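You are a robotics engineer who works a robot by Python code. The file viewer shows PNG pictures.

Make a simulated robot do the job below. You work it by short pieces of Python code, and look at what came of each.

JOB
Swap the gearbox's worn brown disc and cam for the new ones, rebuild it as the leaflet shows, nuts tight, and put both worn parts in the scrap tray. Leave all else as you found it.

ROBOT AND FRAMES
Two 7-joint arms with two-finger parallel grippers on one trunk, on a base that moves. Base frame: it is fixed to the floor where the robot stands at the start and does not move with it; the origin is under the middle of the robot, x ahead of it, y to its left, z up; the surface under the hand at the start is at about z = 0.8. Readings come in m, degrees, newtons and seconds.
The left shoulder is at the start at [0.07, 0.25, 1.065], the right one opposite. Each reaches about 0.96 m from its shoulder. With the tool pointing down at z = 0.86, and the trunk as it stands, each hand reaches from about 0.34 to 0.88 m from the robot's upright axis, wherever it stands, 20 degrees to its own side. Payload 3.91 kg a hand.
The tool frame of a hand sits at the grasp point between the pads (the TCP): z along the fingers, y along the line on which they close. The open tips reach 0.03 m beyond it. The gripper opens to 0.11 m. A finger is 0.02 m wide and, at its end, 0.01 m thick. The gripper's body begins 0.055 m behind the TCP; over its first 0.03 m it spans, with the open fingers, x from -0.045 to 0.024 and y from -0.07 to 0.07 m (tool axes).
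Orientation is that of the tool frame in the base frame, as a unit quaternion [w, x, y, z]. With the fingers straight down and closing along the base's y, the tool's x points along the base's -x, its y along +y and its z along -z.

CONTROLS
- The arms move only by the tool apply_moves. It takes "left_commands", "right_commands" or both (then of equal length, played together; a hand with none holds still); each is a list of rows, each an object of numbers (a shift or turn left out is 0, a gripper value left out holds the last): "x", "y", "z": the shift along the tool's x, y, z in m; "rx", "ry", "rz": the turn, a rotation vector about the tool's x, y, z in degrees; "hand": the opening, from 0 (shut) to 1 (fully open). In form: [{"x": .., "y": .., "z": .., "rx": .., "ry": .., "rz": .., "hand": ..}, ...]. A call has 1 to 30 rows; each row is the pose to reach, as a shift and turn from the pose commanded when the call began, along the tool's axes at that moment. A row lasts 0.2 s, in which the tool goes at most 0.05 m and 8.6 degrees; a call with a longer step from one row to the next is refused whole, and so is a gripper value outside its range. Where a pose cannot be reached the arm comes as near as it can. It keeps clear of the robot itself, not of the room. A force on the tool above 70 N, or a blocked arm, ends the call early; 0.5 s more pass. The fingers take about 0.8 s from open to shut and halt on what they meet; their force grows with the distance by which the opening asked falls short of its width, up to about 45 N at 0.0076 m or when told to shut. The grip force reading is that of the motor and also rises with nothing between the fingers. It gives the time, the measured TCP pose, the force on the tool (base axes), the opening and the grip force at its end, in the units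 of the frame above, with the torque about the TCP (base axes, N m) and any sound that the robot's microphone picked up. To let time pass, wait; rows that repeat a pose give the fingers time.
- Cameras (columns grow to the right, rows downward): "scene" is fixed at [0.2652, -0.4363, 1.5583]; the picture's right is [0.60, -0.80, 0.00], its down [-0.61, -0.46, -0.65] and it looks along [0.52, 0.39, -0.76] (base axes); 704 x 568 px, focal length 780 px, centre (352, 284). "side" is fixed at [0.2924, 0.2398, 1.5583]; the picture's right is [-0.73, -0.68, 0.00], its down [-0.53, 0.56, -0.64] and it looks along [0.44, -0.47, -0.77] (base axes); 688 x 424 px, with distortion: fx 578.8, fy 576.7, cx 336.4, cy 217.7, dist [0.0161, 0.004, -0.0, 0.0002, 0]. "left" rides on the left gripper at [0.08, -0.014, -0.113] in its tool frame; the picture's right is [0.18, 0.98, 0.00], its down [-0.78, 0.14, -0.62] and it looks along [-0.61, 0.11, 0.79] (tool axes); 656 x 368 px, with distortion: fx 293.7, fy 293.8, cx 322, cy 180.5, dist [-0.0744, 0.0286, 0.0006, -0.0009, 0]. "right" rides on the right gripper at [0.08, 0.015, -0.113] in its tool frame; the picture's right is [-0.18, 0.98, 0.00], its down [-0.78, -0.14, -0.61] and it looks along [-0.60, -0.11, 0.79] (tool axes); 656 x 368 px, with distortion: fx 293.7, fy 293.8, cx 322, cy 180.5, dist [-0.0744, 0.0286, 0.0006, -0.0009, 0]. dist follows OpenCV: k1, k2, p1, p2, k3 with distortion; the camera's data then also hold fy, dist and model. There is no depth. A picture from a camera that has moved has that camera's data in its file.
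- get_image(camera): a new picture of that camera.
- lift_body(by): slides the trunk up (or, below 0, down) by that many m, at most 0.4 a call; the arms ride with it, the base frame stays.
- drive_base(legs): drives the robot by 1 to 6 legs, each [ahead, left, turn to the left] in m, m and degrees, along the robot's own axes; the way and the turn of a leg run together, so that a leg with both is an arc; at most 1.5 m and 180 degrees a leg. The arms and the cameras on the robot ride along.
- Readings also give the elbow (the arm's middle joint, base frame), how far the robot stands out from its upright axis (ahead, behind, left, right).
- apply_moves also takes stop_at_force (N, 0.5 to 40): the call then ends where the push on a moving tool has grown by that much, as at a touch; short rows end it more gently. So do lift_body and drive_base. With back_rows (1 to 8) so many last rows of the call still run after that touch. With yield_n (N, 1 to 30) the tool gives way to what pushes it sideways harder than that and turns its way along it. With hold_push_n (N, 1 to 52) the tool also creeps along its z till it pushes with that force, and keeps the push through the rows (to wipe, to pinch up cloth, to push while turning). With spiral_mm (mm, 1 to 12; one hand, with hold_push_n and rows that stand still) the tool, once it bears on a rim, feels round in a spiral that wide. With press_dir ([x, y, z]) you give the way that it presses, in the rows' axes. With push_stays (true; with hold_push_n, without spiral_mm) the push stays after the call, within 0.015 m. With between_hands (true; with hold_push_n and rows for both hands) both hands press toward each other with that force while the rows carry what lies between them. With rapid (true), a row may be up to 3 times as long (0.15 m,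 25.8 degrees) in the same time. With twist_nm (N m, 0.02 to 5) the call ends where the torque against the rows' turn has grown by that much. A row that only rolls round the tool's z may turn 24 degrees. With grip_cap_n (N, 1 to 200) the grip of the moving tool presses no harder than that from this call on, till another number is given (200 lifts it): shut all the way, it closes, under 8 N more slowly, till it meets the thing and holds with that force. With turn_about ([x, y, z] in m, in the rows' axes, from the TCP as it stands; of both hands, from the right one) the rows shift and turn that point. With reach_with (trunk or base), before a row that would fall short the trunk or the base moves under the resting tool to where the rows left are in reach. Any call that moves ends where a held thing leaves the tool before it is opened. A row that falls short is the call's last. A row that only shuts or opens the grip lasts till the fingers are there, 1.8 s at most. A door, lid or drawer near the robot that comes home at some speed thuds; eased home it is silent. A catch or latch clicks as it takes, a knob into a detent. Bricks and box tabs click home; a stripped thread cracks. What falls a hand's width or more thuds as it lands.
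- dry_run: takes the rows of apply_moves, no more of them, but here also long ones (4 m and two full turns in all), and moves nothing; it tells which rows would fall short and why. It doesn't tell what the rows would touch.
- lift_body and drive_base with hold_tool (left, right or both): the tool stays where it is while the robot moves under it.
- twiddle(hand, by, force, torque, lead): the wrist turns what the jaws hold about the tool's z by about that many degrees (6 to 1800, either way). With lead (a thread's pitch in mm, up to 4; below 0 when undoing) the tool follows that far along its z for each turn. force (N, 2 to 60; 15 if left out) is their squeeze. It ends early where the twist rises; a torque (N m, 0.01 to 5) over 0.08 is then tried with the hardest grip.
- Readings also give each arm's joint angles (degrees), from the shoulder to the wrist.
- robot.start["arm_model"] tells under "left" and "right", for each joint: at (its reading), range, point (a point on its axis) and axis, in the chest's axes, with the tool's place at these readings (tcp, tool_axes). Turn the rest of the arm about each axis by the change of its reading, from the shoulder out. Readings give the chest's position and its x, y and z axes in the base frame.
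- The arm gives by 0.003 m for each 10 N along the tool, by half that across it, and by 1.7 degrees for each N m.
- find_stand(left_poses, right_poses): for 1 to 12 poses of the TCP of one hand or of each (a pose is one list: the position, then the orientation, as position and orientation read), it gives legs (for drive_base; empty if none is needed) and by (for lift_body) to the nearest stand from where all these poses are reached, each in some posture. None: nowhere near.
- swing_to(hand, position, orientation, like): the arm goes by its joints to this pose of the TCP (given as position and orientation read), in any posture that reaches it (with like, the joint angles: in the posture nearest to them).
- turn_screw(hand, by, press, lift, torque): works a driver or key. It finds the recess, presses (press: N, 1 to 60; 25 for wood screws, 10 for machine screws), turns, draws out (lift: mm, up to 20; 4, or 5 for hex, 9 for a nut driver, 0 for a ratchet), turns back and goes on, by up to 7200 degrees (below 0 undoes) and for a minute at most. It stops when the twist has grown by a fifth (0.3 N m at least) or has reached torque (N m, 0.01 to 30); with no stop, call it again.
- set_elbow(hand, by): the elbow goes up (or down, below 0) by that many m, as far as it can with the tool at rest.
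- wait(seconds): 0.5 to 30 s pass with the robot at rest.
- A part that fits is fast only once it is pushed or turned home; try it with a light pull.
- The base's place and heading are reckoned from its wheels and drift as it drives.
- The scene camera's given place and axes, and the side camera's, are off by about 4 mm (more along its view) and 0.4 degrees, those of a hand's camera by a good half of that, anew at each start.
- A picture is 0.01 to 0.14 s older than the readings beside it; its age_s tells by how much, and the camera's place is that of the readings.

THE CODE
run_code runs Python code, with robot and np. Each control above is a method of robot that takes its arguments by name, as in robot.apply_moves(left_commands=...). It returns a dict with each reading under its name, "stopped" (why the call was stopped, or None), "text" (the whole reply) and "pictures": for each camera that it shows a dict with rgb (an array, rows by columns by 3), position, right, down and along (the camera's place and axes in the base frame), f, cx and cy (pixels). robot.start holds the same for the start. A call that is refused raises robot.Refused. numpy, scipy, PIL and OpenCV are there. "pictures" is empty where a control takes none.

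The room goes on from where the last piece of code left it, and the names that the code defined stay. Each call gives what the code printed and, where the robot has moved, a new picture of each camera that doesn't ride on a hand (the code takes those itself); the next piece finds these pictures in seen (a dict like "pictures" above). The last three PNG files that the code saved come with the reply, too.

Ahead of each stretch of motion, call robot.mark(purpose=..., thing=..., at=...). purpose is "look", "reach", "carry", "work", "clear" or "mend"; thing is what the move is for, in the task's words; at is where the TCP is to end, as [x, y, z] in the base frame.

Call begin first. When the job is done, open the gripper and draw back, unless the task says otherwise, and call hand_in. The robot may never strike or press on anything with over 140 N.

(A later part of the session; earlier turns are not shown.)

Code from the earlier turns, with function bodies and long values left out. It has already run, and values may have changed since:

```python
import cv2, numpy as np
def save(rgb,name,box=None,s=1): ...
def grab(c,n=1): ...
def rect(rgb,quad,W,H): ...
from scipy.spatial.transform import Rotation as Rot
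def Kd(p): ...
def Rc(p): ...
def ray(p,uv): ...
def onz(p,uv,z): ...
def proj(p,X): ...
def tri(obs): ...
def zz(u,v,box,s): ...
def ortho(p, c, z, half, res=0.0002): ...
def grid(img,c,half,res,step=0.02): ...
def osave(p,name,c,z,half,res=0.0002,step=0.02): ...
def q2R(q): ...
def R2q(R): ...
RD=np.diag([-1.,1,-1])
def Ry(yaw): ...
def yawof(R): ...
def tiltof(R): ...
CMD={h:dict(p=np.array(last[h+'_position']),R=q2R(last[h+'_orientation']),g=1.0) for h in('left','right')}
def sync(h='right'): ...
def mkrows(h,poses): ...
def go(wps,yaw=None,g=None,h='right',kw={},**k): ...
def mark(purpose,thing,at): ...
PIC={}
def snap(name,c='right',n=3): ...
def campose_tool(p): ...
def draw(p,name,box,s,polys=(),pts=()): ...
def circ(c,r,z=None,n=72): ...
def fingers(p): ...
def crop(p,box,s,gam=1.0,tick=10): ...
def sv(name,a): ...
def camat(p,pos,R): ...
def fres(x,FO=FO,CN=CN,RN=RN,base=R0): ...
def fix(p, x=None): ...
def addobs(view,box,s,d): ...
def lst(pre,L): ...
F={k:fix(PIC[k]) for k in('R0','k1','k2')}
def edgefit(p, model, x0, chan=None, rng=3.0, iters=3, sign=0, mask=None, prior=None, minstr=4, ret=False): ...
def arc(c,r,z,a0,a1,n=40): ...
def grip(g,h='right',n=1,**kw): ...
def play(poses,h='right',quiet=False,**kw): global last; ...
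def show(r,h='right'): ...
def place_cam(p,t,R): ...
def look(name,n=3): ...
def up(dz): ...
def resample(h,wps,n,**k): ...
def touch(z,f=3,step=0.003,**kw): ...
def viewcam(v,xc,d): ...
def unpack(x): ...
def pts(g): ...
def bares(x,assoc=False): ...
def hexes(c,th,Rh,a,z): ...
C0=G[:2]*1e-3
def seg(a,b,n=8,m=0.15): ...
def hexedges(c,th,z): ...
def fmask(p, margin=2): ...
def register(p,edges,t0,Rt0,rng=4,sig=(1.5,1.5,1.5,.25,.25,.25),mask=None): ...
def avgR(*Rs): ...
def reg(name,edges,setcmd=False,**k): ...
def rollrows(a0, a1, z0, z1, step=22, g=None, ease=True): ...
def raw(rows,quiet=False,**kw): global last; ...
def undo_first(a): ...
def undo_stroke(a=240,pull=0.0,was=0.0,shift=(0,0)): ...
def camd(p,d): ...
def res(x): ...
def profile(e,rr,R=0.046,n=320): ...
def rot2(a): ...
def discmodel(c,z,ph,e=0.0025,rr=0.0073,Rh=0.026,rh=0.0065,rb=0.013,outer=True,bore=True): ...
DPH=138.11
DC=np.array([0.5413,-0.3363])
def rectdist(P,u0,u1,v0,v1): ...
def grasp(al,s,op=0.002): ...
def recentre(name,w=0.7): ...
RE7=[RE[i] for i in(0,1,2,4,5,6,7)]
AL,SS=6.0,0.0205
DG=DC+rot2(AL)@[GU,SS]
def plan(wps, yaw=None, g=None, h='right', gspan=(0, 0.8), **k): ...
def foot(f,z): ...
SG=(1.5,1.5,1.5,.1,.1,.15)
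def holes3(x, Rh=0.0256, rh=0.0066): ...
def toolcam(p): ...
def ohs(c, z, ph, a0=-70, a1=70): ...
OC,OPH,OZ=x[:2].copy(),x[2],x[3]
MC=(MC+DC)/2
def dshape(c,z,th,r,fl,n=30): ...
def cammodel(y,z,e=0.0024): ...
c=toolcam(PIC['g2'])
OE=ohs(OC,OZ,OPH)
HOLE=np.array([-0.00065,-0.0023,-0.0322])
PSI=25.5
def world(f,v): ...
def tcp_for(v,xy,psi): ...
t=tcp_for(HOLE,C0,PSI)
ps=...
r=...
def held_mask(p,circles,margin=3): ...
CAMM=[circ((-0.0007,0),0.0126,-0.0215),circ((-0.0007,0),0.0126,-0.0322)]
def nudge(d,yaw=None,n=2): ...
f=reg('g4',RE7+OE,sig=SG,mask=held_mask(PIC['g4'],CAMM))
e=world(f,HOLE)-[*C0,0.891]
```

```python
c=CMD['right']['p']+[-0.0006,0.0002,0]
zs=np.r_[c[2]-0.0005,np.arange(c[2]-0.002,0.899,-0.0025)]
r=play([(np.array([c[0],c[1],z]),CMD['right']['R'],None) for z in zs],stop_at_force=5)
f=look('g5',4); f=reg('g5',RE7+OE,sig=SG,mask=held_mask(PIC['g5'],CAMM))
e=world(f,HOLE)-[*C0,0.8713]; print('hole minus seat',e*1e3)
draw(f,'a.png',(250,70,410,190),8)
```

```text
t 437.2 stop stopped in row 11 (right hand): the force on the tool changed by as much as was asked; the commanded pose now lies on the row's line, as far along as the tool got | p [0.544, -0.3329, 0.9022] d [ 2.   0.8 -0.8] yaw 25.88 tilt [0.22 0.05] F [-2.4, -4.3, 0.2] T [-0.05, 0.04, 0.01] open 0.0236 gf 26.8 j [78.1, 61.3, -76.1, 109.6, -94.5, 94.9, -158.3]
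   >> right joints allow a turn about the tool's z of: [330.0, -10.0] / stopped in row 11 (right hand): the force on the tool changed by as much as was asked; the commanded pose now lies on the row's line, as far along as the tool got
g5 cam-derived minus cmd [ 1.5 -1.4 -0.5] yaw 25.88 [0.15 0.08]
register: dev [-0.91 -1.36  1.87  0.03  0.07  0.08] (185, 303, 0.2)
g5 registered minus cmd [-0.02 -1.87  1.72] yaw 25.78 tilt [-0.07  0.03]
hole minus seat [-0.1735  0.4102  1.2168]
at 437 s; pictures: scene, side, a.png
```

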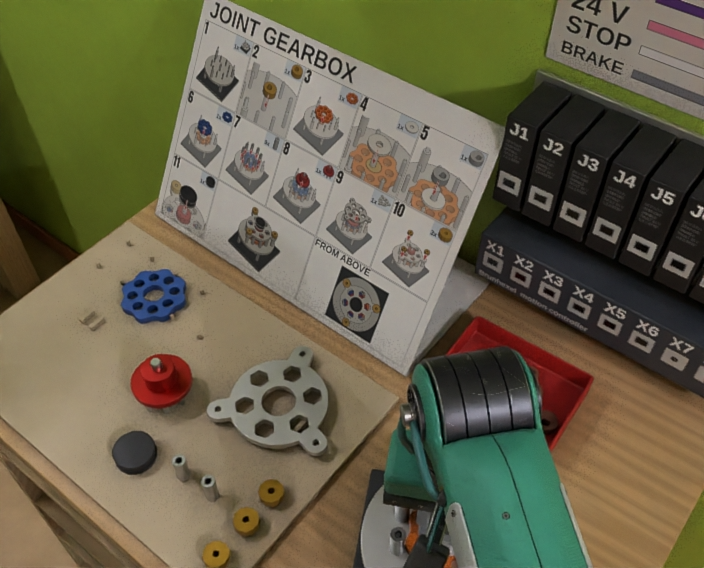

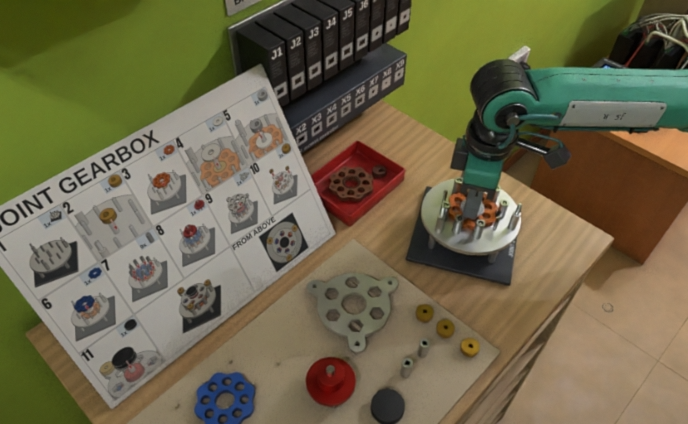

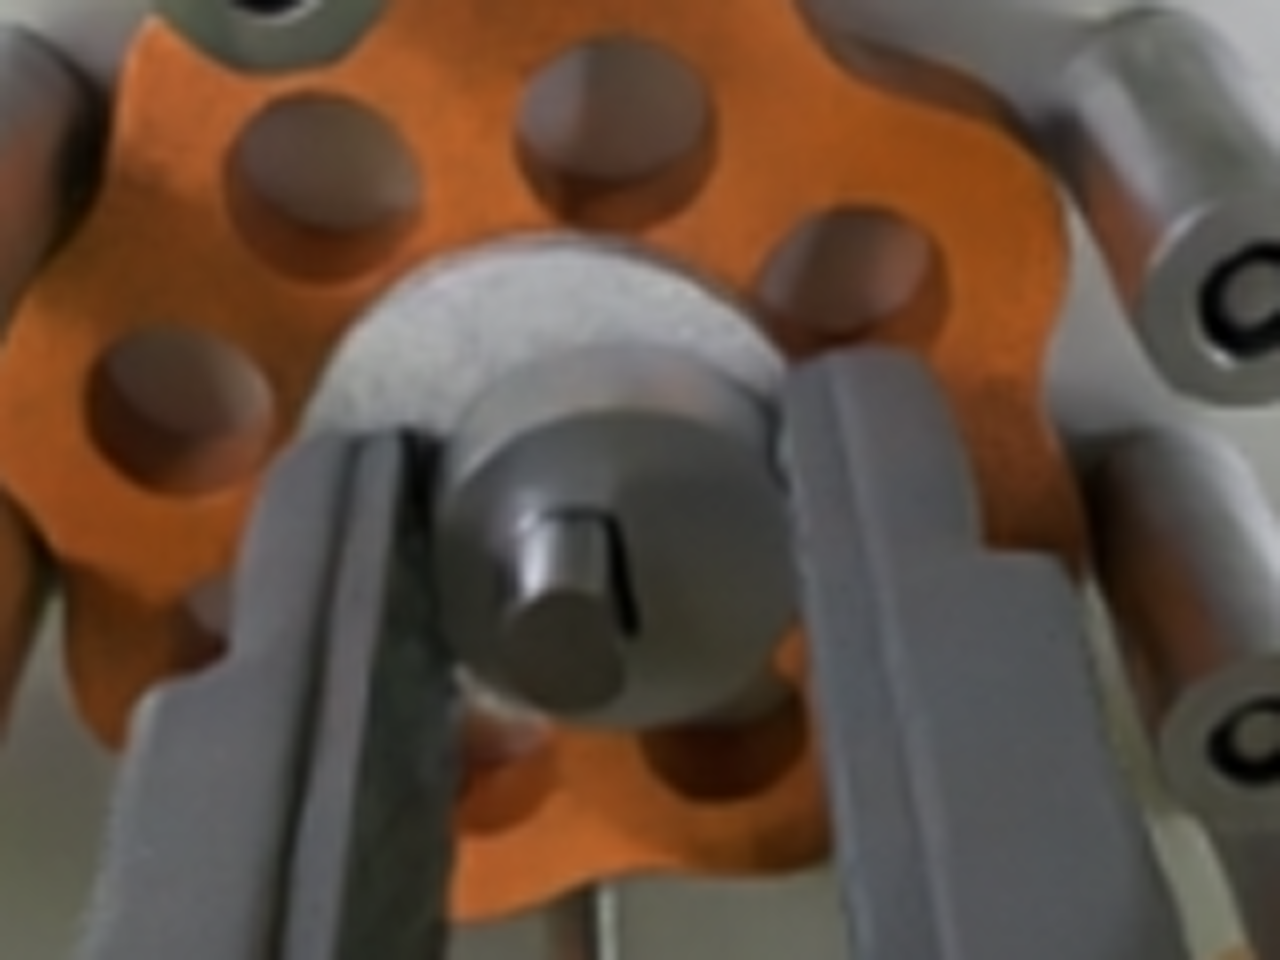

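```python
mark('work','new cam',CMD['right']['p']+[0,0,-0.001])
c=CMD['right']['p']+[-0.0004,-0.0008,0]
r=play([(c+[0,0,-0.001*i],CMD['right']['R'],None) for i in range(1,7)],stop_at_force=10)
f=look('g6',4); f=reg('g6',RE7+OE,sig=SG,mask=held_mask(PIC['g6'],CAMM))
e=world(f,HOLE)-[*C0,0.8713]; print('hole minus seat',e*1e3)
draw(f,'a.png',(250,70,410,190),8)
```

```text
t 439.0 stop stopped in row 6 (right hand): the force on the tool changed by as much as was asked; the commanded pose now lies on the row's line, as far along as the tool got | p [0.5441, -0.333, 0.9022] d [ 2.1  0.7 -0.8] yaw 26.02 tilt [0.2  0.16] F [-1.5, 0.8, 3.1] T [0.03, 0.06, 0.01] open 0.0236 gf 26.7 j [77.9, 61.4, -75.9, 109.6, -94.4, 94.8, -158.6]
   >> right joints allow a turn about the tool's z of: [330.0, -10.0] / stopped in row 6 (right hand): the force on the tool changed by as much as was asked; the commanded pose now lies on the row's line, as far along as the tool got
g6 cam-derived minus cmd [ 0.7 -1.7  0.3] yaw 25.88 [0.1 0.1]
register: dev [-0.56 -1.46  1.6   0.09  0.08  0.09] (184, 303, 0.2)
g6 registered minus cmd [ 0.1  -2.09  1.69] yaw 25.79 tilt [-0.08  0.09]
hole minus seat [-0.0559  0.2269  1.1898]
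at 439 s; pictures: scene, side, a.png
```

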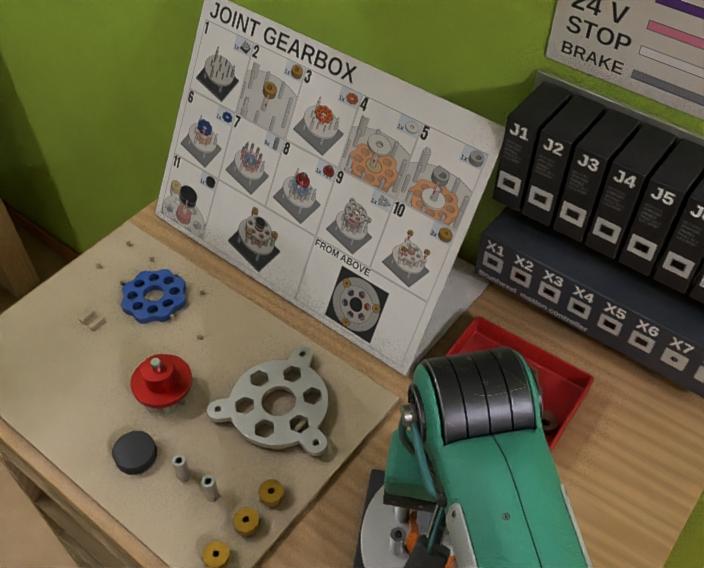

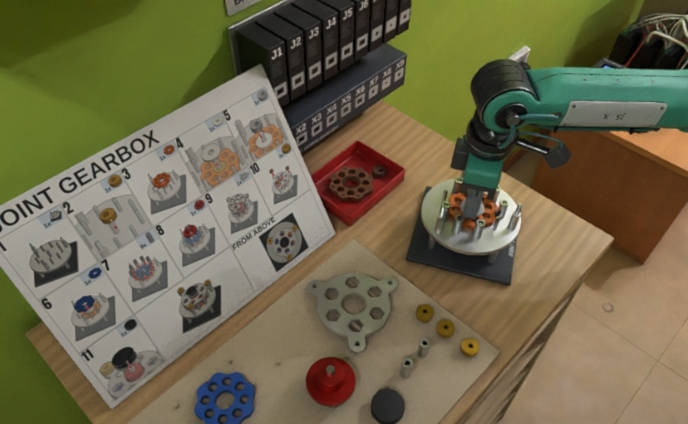

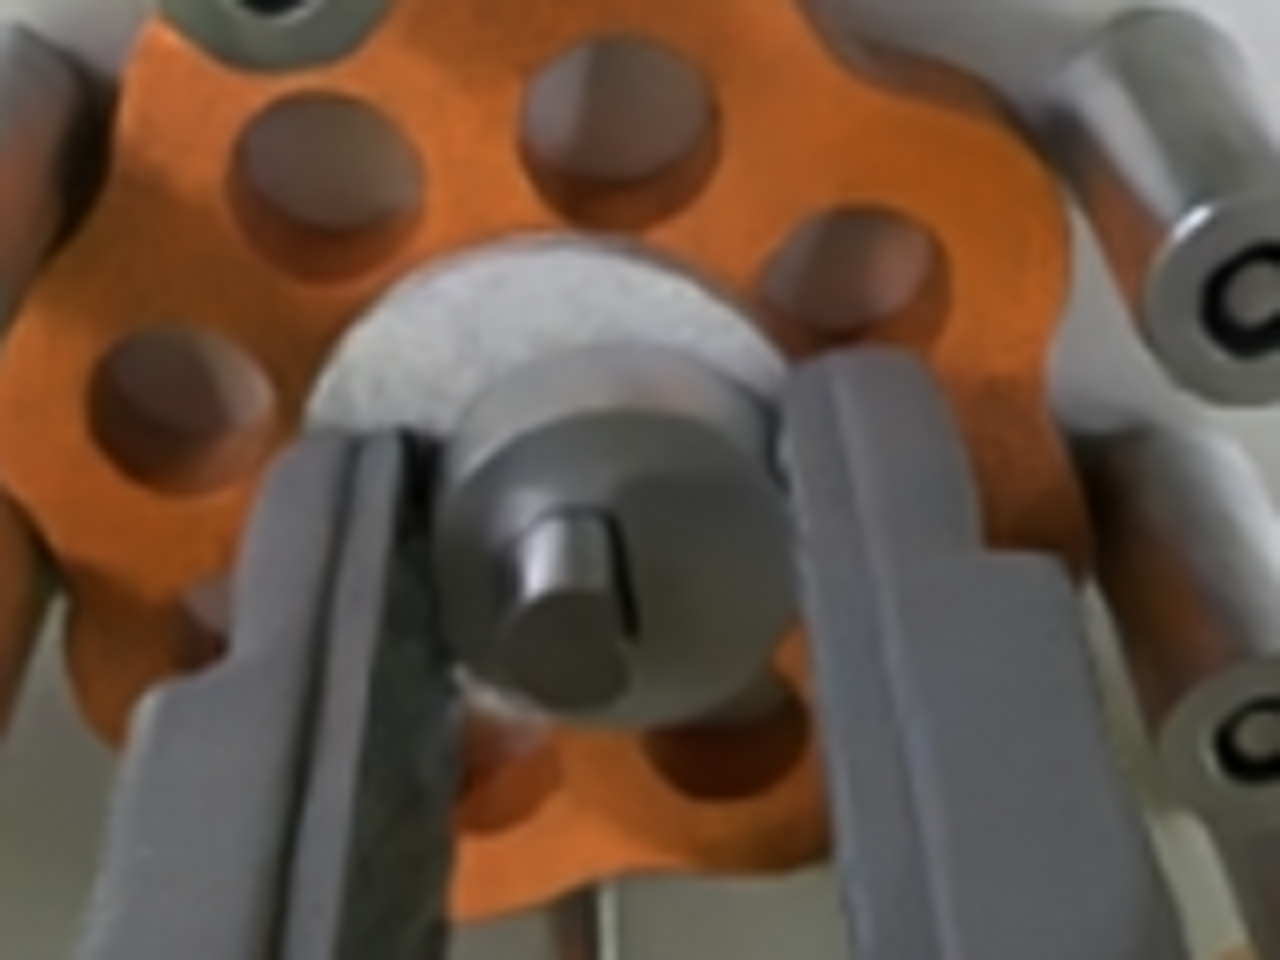

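```python
CMD['right']['p']=F['g6']['tp'].copy()+[0,0,-0.0008]
mark('clear','new cam',up(0.03))
grip(0.32)
go([up(0.024)],step=0.012)
f=look('g7',4); f=reg('g7',RE7+OE,sig=SG)
for z in(0.881,0.882,0.883):
    x,i=edgefit(f,lambda y:[arc(y[:2],y[2],z,-85,135)],[*DC,0.0126],rng=2,mask=fmask(PIC['g7'])); print('cam',z,x,i,(x[:2]-C0)*1e3)
draw(f,'a.png',(250,70,410,190),8,[circ(MC,0.0126,0.882),circ(MC,0.0126,0.8713)])
BC=np.array([0.609,0.125]); BY=-86
t=BC+rot2(BY+90)@[0.0005,0.020]
mark('reach','new disc',[*t,0.839])
ps=plan([up(0.035),[0.55,-0.25,0.975],[0.59,0.03,0.955],[*t,0.90],[*t,0.862]],yaw=BY,g=0.78,gspan=(0.3,1),yspan=(0.08,0.9),step=0.045)
print(len(ps),robot.dry_run(right_commands=mkrows('right',ps))['text'])
r=play(ps); print(r['right_elbow'])
f=look('b1',5); draw(f,'b.png',(150,0,500,230),4.3,foot(f,0.807))
```

```text
t 439.6 stop None | p [0.5422, -0.3337, 0.9025] d [ 0.1  2.1 -1.4] yaw 26.02 tilt [0.2  0.16] F [0.6, -0.4, 0.7] T [-0.01, 0.03, 0.02] open 0.0347 gf 0.1 j [77.9, 61.5, -75.9, 109.7, -94.4, 94.8, -158.6]
   >> right joints allow a turn about the tool's z of: [330.0, -10.0]
t 440.5 stop None | p [0.5421, -0.3335, 0.9257] d [-0.   2.3 -2.2] yaw 25.88 tilt [0.2  0.16] F [-0.2, -1.0, 0.6] T [0.05, -0.01, 0.03] open 0.0347 gf 0.1 j [79.8, 61.3, -74.6, 109.8, -92.6, 97.3, -158.2]
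   >> right joints allow a turn about the tool's z of: [330.0, -10.0]
g7 cam-derived minus cmd [-0.8  1.2 -1.1] yaw 25.89 [0.13 0.12]
register: dev [-0.68 -0.53  1.68  0.08  0.07  0.03] (201, 303, 0.2)
g7 registered minus cmd [-1.23  0.32  0.86] yaw 25.73 tilt [-0.07  0.08]
cam 0.881 [ 0.5423 -0.3356  0.0125] (39, 40, 0.25) [-0.2207  2.6725]
cam 0.882 [ 0.5418 -0.3358  0.0124] (39, 40, 0.25) [-0.7136  2.521 ]
cam 0.883 [ 0.5414 -0.3359  0.0123] (39, 40, 0.26) [-1.19    2.3821]
25 every row is in reach
t 446.0 stop None | p [0.609, 0.1489, 0.8602] d [ 0.9  3.9 -1.8] yaw -85.87 tilt [0.16 0.01] F [0.9, 0.2, 0.6] T [0.03, 0.03, -0.03] open 0.0854 gf 0.0 j [83.4, -4.9, -87.6, 66.2, -97.5, 89.9, -23.3]
   >> right joints allow a turn about the tool's z of: [200.0, -140.0]
[0.4647, -0.1981, 1.0564]
b1 cam-derived minus cmd [-1.2  3.9 -1.8] yaw -85.73 [ 0.16 -0.1 ]
at 446 s; pictures: scene, side, a.png, b.png
```

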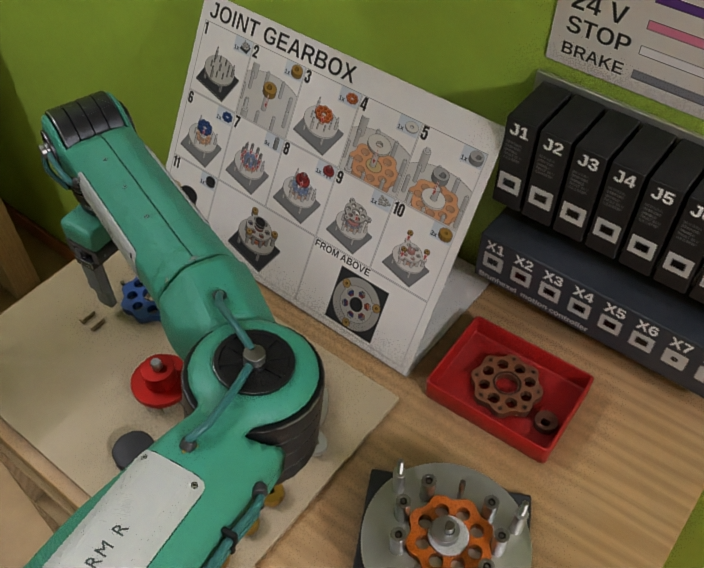

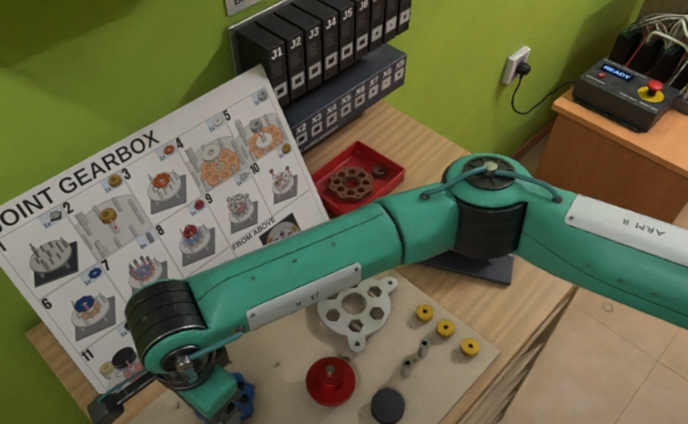

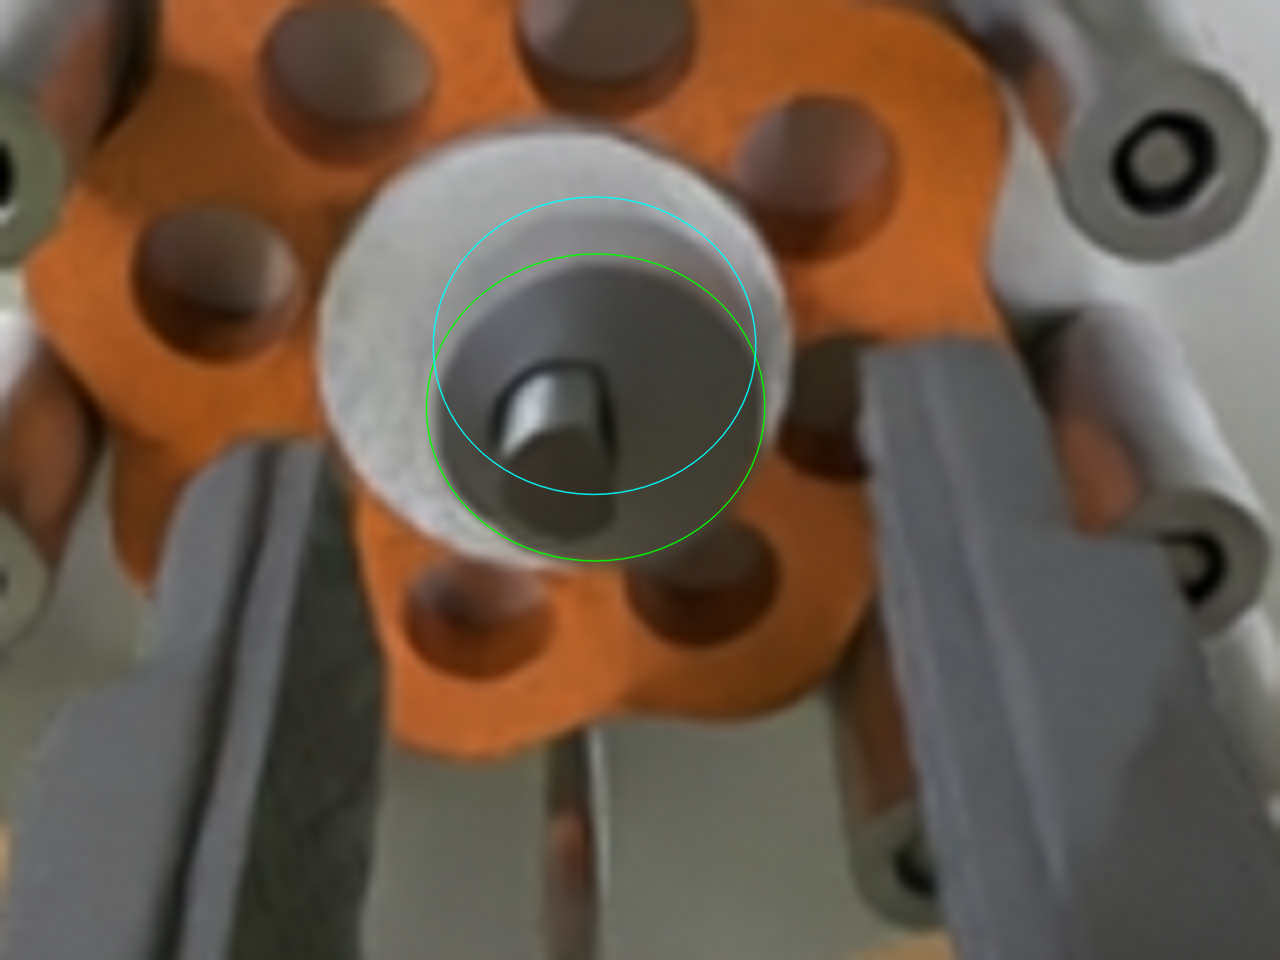

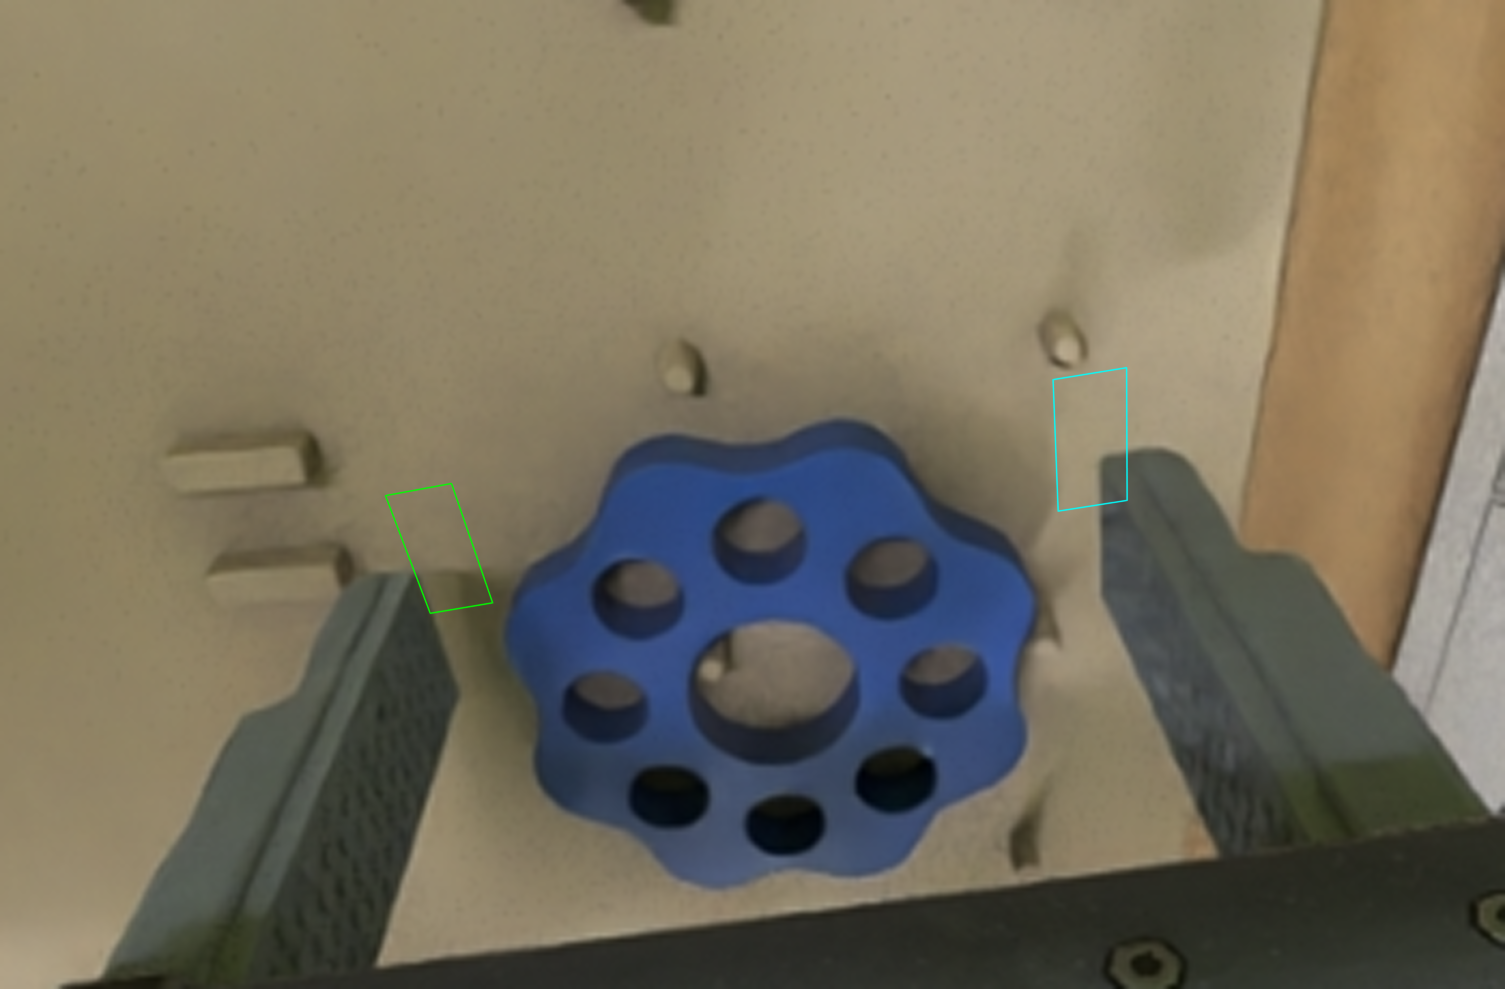

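```python
import inspect
from PIL import Image
Image.fromarray(F['b1']['rgb']).resize((1312,736),Image.LANCZOS).save('b1.png')
```

```text
at 446 s; pictures: b1.png
```

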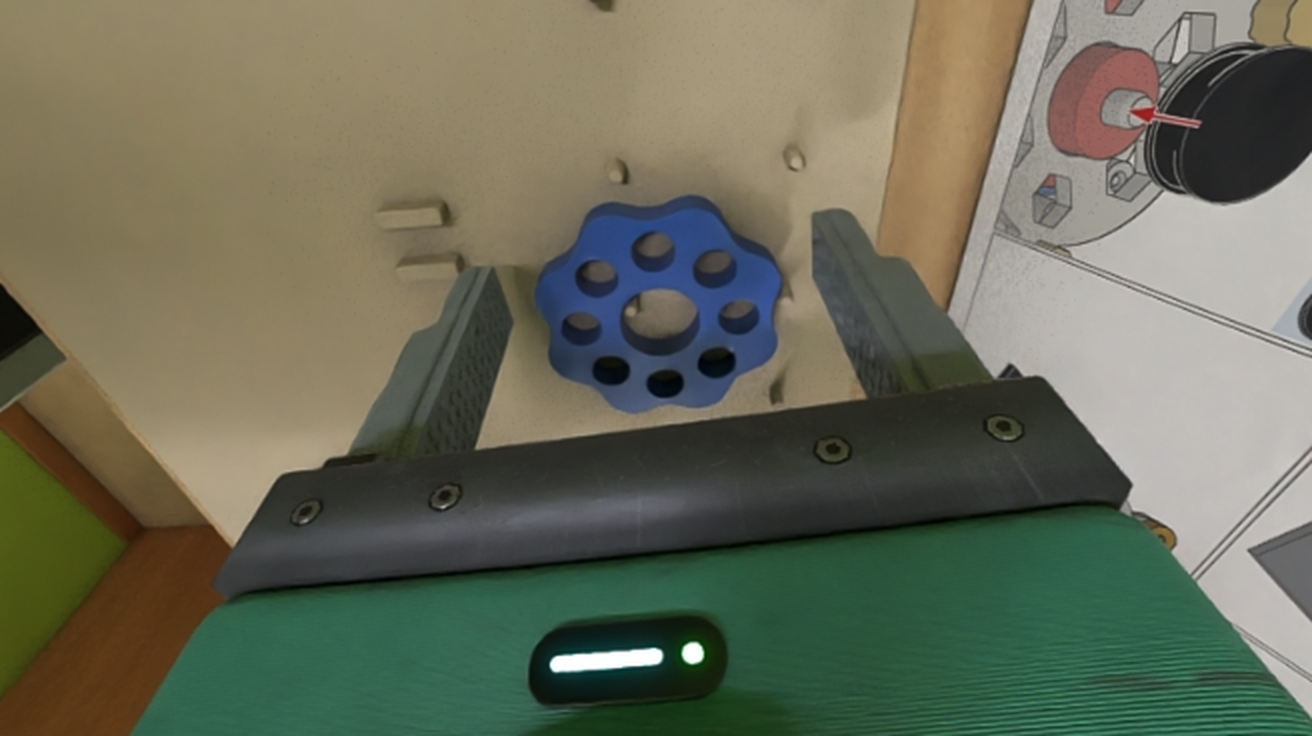

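```python
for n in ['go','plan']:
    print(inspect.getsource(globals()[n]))
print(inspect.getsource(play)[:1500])
f=F['b1']
hp=np.array([[653,250],[714,268],[739,316],[716,362],[665,383],[611,370],[581,328],[597,277]])/2
for z in (0.8165,0.82,0.825):
    W=np.array([onz(f,u,z) if False else onz(f,u,z) for u in hp]).reshape(-1,3)
    c=W.mean(0); print(z,c, np.round(np.linalg.norm(W-c,axis=1)*1e3,1), np.round(np.degrees(np.arctan2(*(W-c)[:,1::-1].T))%45,1))
```

```text
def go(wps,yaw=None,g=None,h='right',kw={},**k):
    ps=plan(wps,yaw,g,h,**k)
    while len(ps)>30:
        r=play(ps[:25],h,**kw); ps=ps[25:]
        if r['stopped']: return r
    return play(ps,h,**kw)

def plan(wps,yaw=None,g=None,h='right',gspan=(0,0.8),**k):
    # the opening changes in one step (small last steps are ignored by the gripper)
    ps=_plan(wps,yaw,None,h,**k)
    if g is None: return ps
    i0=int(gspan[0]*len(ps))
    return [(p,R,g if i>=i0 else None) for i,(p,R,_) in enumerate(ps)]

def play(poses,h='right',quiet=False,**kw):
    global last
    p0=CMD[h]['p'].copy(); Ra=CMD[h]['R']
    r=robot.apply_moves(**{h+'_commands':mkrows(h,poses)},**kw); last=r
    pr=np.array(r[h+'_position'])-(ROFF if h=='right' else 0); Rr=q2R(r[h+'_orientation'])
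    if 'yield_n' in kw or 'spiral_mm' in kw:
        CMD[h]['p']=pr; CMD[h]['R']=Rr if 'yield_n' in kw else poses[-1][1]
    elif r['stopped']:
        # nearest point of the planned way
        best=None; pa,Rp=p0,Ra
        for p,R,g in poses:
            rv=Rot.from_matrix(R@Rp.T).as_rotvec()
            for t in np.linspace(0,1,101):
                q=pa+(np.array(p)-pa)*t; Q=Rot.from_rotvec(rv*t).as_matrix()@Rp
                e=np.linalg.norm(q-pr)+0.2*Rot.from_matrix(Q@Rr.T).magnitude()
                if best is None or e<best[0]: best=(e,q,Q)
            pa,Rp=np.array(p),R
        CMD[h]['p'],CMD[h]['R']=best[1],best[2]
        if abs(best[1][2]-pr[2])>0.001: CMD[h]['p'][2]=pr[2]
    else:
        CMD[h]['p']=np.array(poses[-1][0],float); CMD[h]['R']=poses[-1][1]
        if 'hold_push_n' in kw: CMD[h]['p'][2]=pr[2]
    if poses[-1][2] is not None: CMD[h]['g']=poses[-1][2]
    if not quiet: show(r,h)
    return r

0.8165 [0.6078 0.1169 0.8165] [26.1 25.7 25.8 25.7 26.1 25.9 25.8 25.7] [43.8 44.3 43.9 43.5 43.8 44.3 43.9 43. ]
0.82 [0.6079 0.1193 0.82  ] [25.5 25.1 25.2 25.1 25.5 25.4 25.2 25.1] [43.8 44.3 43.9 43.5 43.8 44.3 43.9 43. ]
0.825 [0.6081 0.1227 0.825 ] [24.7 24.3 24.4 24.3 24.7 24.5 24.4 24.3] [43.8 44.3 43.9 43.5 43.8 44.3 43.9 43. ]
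at 446 s; pictures: none, as the robot has not moved
```

```python
f=F['b1']
x,q=edgefit(f,lambda x:discmodel(x[:2]*1e-3,x[2]*1e-3,x[3],Rh=0.0256,rh=0.0066,outer=False,bore=False),[607.8,117.8,817.8,43.8],mask=fmask(PIC['b1']))
print(x,q); XB=x
xt,q=edgefit(toolcam(PIC['b1']),holes3,[27,0,-44,43.8+86,0,0],mask=fmask(PIC['b1'])); print(xt,q)
bc=x[:2]*1e-3; zt=x[2]*1e-3
ps=discmodel(bc,zt,x[3],Rh=0.0256,rh=0.0066)
draw(f,'b1fit.png',(170,60,450,220),5,ps)
print(DPH,AL,SS,DG,DC)
```

```text
[607.5471 117.258  817.2845  43.7968] (168, 168, 0.11)
[ 27.7393  -2.4941 -44.8927 129.7847  -0.1661  -0.2691] (168, 168, 0.11)
138.11 6.0 0.0205 [ 0.5397 -0.3159] [ 0.5413 -0.3363]
at 446 s; pictures: b1fit.png
```

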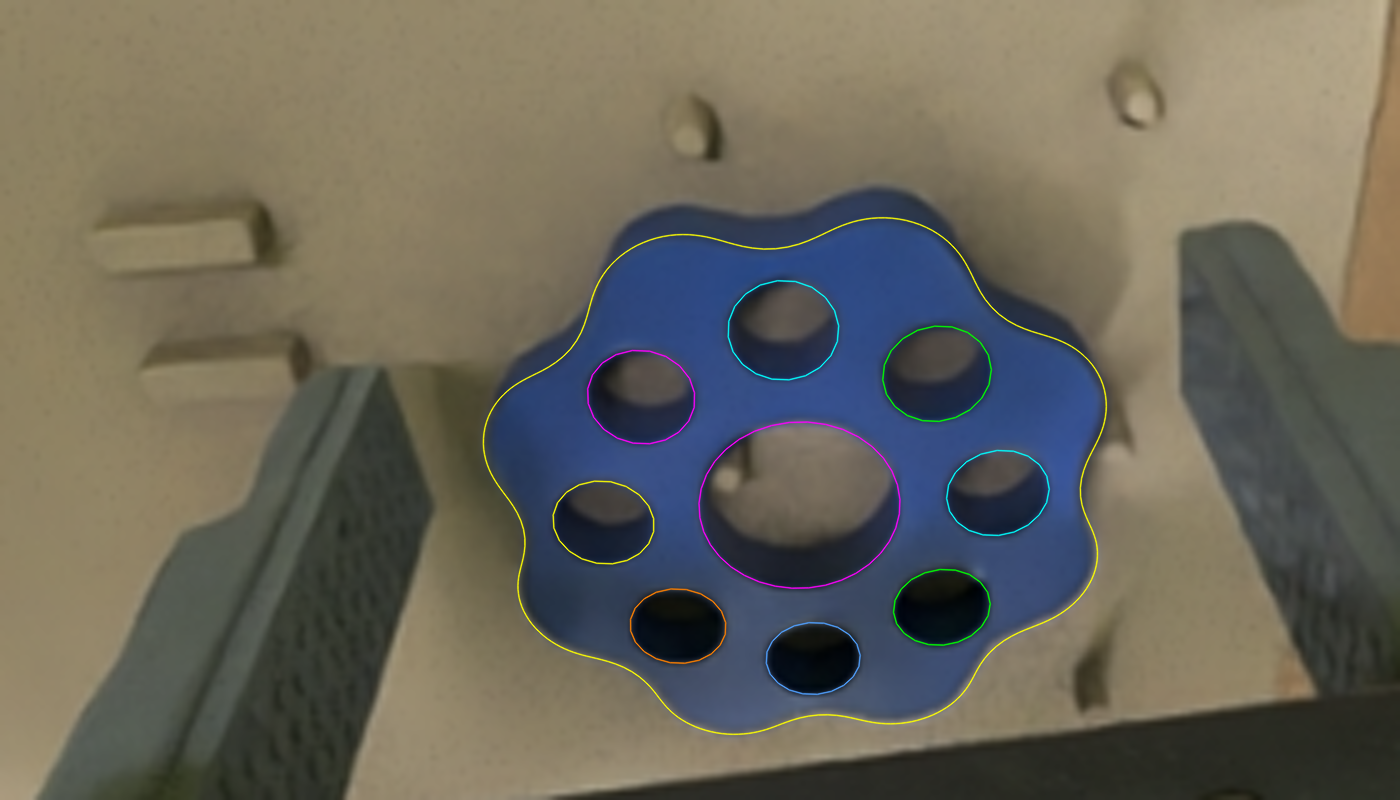

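```python
rad=np.array([0.007]*9); rad[3]=rad[8]=0.00275
for al in (3,4.5,6,7.5,9):
    out=[]
    for s in (0.017,0.018,0.019,0.020,0.021,0.022,0.023):
        a,b_,d,dp=grasp(al,s)
        out.append('%4.1f(%d)'%((d-rad).min()*1e3,(d-rad).argmin()))
    print(al,out,'contacts',np.round(a*1e3,1),np.round(b_*1e3,1),'post',round(dp*1e3,1))
f=F['b1']
im=grid(ortho(f,(0.608,0.125),0.807,0.07,0.00015),(0.608,0.125),0.07,0.00015,0.02)
yaw=-88.4; ax=rot2(90+yaw); tcp=bc+ax@[0.0005,0.020]
ff=dict(tp=np.r_[tcp,0.839],tR=Ry(yaw),open=0.0854)
im=np.ascontiguousarray(im)
for L in foot(ff,0.807):
    uv=np.c_[(0.125-L[:,1]+0.07)/0.00015,(0.608-L[:,0]+0.07)/0.00015]
    cv2.polylines(im,[np.int32(uv)],False,(255,0,0),1)
Image.fromarray(im).save('o.png'); print(tcp)
```

```text
3 ['-2.8(3)', '-2.8(3)', '-1.8(3)', '-0.8(3)', ' 0.2(3)', ' 1.2(3)', ' 1.5(0)'] contacts [38.5 13.4] [-38.5  13.2] post 27.4
4.5 ['-2.6(3)', '-1.6(3)', '-0.6(3)', ' 0.4(3)', ' 1.4(3)', ' 2.1(2)', ' 1.9(2)'] contacts [38.6 13.2] [-38.3  13.4] post 25.9
6 ['-1.8(8)', '-0.8(8)', ' 0.2(8)', ' 1.2(8)', ' 1.6(2)', ' 1.3(2)', ' 1.0(2)'] contacts [38.7 13.2] [-38.   13.2] post 24.4
7.5 ['-2.8(8)', '-1.9(8)', '-0.9(8)', ' 0.1(8)', ' 0.8(2)', ' 0.5(2)', ' 0.2(2)'] contacts [38.7 13.2] [-37.7  13.4] post 22.9
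9 ['-2.8(8)', '-2.8(8)', '-2.1(8)', '-1.1(8)', '-0.1(8)', '-0.3(2)', '-0.8(2)'] contacts [38.6 13.3] [-37.4  14.1] post 21.4
[0.6075 0.1373]
at 446 s; pictures: o.png
```

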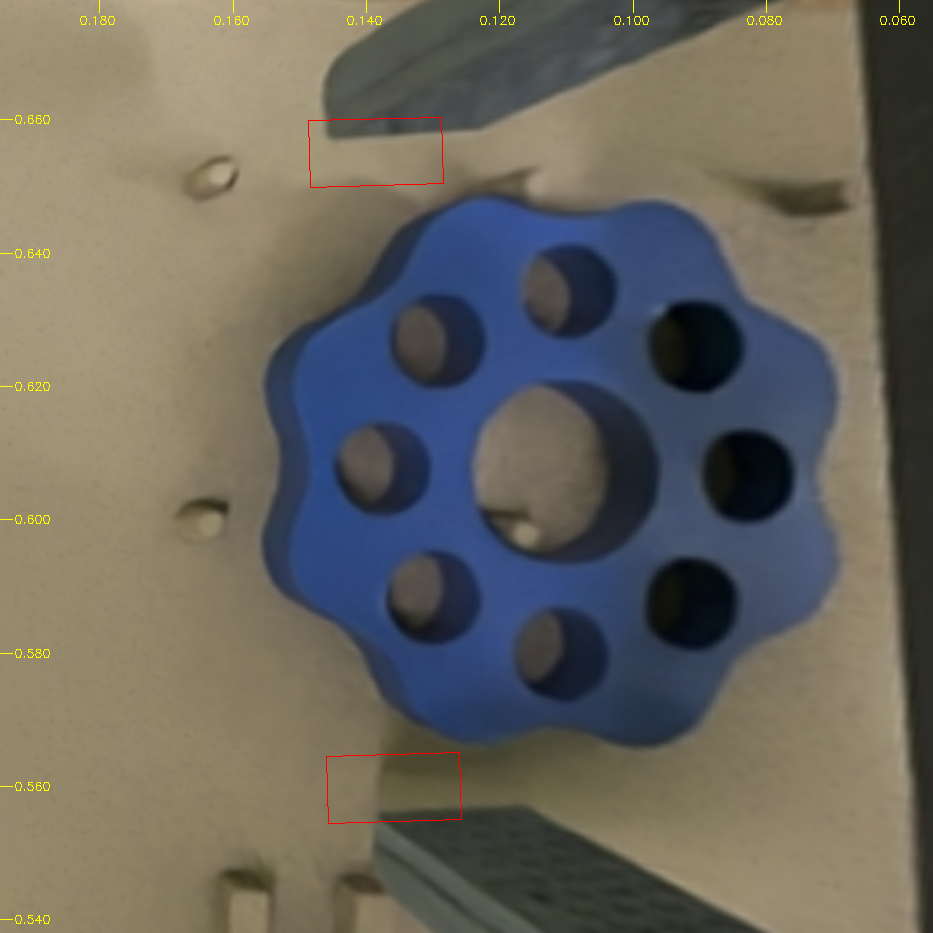

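```python
yaw=-90.0; tcp=bc+rot2(90+yaw)@[0.0002,0.0205]
mark('reach','new disc',[*tcp,0.839])
r=go([[tcp[0],tcp[1]+0.001,0.851],[*tcp,0.839]],yaw=yaw,yspan=(0,0.6),step=0.008)
f=look('b2')
xt,q=edgefit(toolcam(PIC['b2']),holes3,[20.5,0,-21.7,133.8,0,0],mask=fmask(PIC['b2'])); print(xt,q)
tc=toolcam(PIC['b2'])
draw(tc,'b2fit.png',(170,60,470,220),4,holes3(xt))
```

```text
t 447.3 stop None | p [0.6077, 0.1416, 0.8376] d [-0.   3.8 -1.4] yaw -89.84 tilt [0.32 0.  ] F [1.6, -0.6, 2.3] T [0.01, 0.11, 0.05] open 0.0853 gf 0.1 j [81.7, -3.7, -88.6, 67.3, -98.8, 88.3, -19.2]
   >> right joints allow a turn about the tool's z of: [190.0, -150.0]
b2 cam-derived minus cmd [-0.4  3.  -1.3] yaw -89.78 [0.33 0.  ]
[ 20.1723   0.3646 -22.58   133.8517  -0.1898  -0.3854] (158, 168, 0.11)
at 447 s; pictures: scene, side, b2fit.png
```

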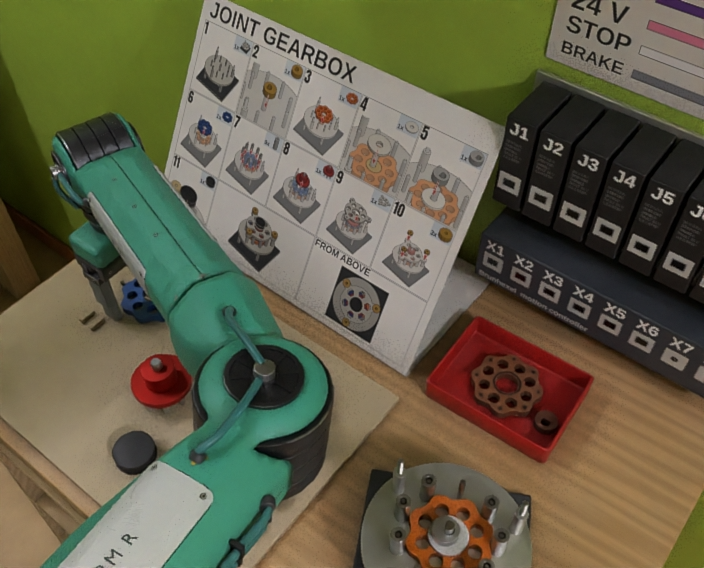

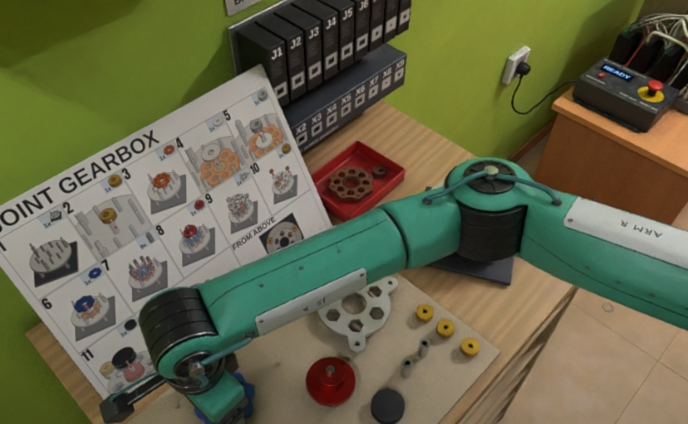

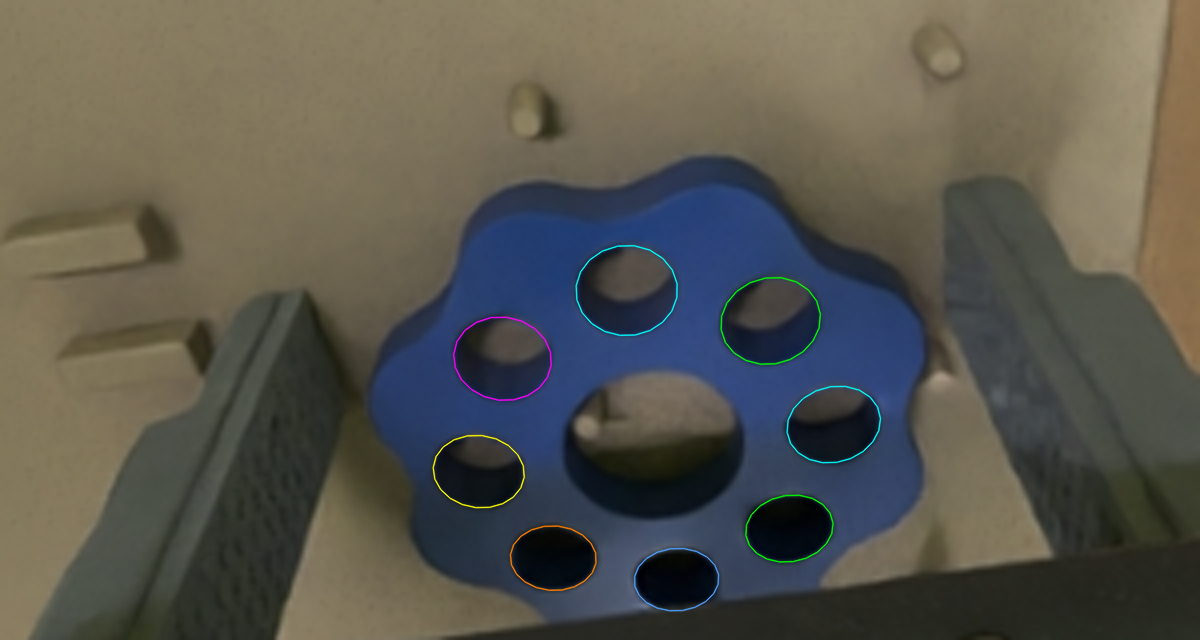

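```python
r=robot.wait(seconds=0.5); last=r; show(r)
if np.linalg.norm(r['right_force'])<2.0:
    r=grip(0.0,grip_cap_n=35)
    p=snap('b3')
    xt,q=edgefit(toolcam(p),holes3,[21,0,-22.5,133.8,0,0],mask=fmask(p)); print(xt,q)
    draw(toolcam(p),'b3fit.png',(170,60,470,220),4,holes3(xt))
```

```text
t 447.8 stop None | p [0.6077, 0.1416, 0.8374] d [-0.   3.8 -1.6] yaw -89.68 tilt [ 0.   -0.16] F [1.6, 1.1, 2.5] T [0.05, 0.06, -0.03] open 0.0852 gf 0.0 j [81.7, -3.7, -88.6, 67.2, -98.6, 88.4, -19.3]
at 448 s; pictures: scene, side
```

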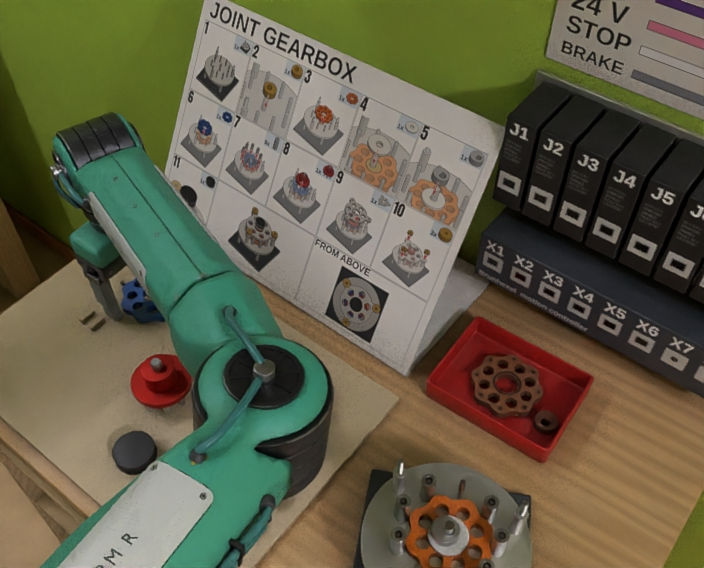

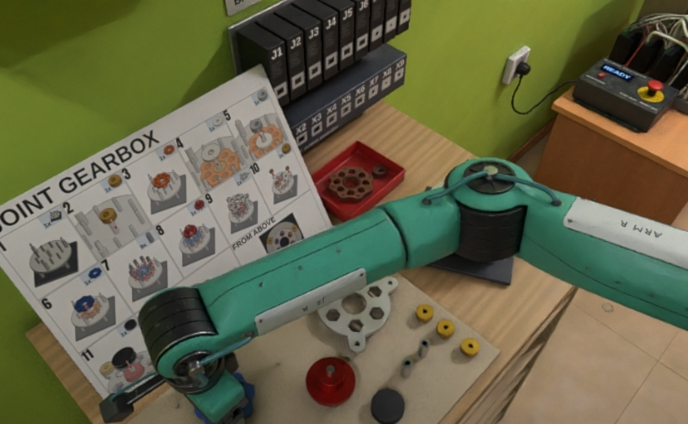

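```python
p=snap('b2b',n=6); tc=toolcam(p)
a=p['rgb'][90:210,190:470]
a=cv2.resize(a,None,fx=5,fy=5,interpolation=cv2.INTER_CUBIC).astype(float)
a=np.clip((a/160)**0.7*255,0,255).astype(np.uint8); Image.fromarray(a).save('z.png')
s=seen['scene']['rgb'][250:350,60:180]; Image.fromarray(cv2.resize(s,None,fx=8,fy=8,interpolation=cv2.INTER_CUBIC)).save('z2.png')
```

```text
at 448 s; pictures: z.png, z2.png
```

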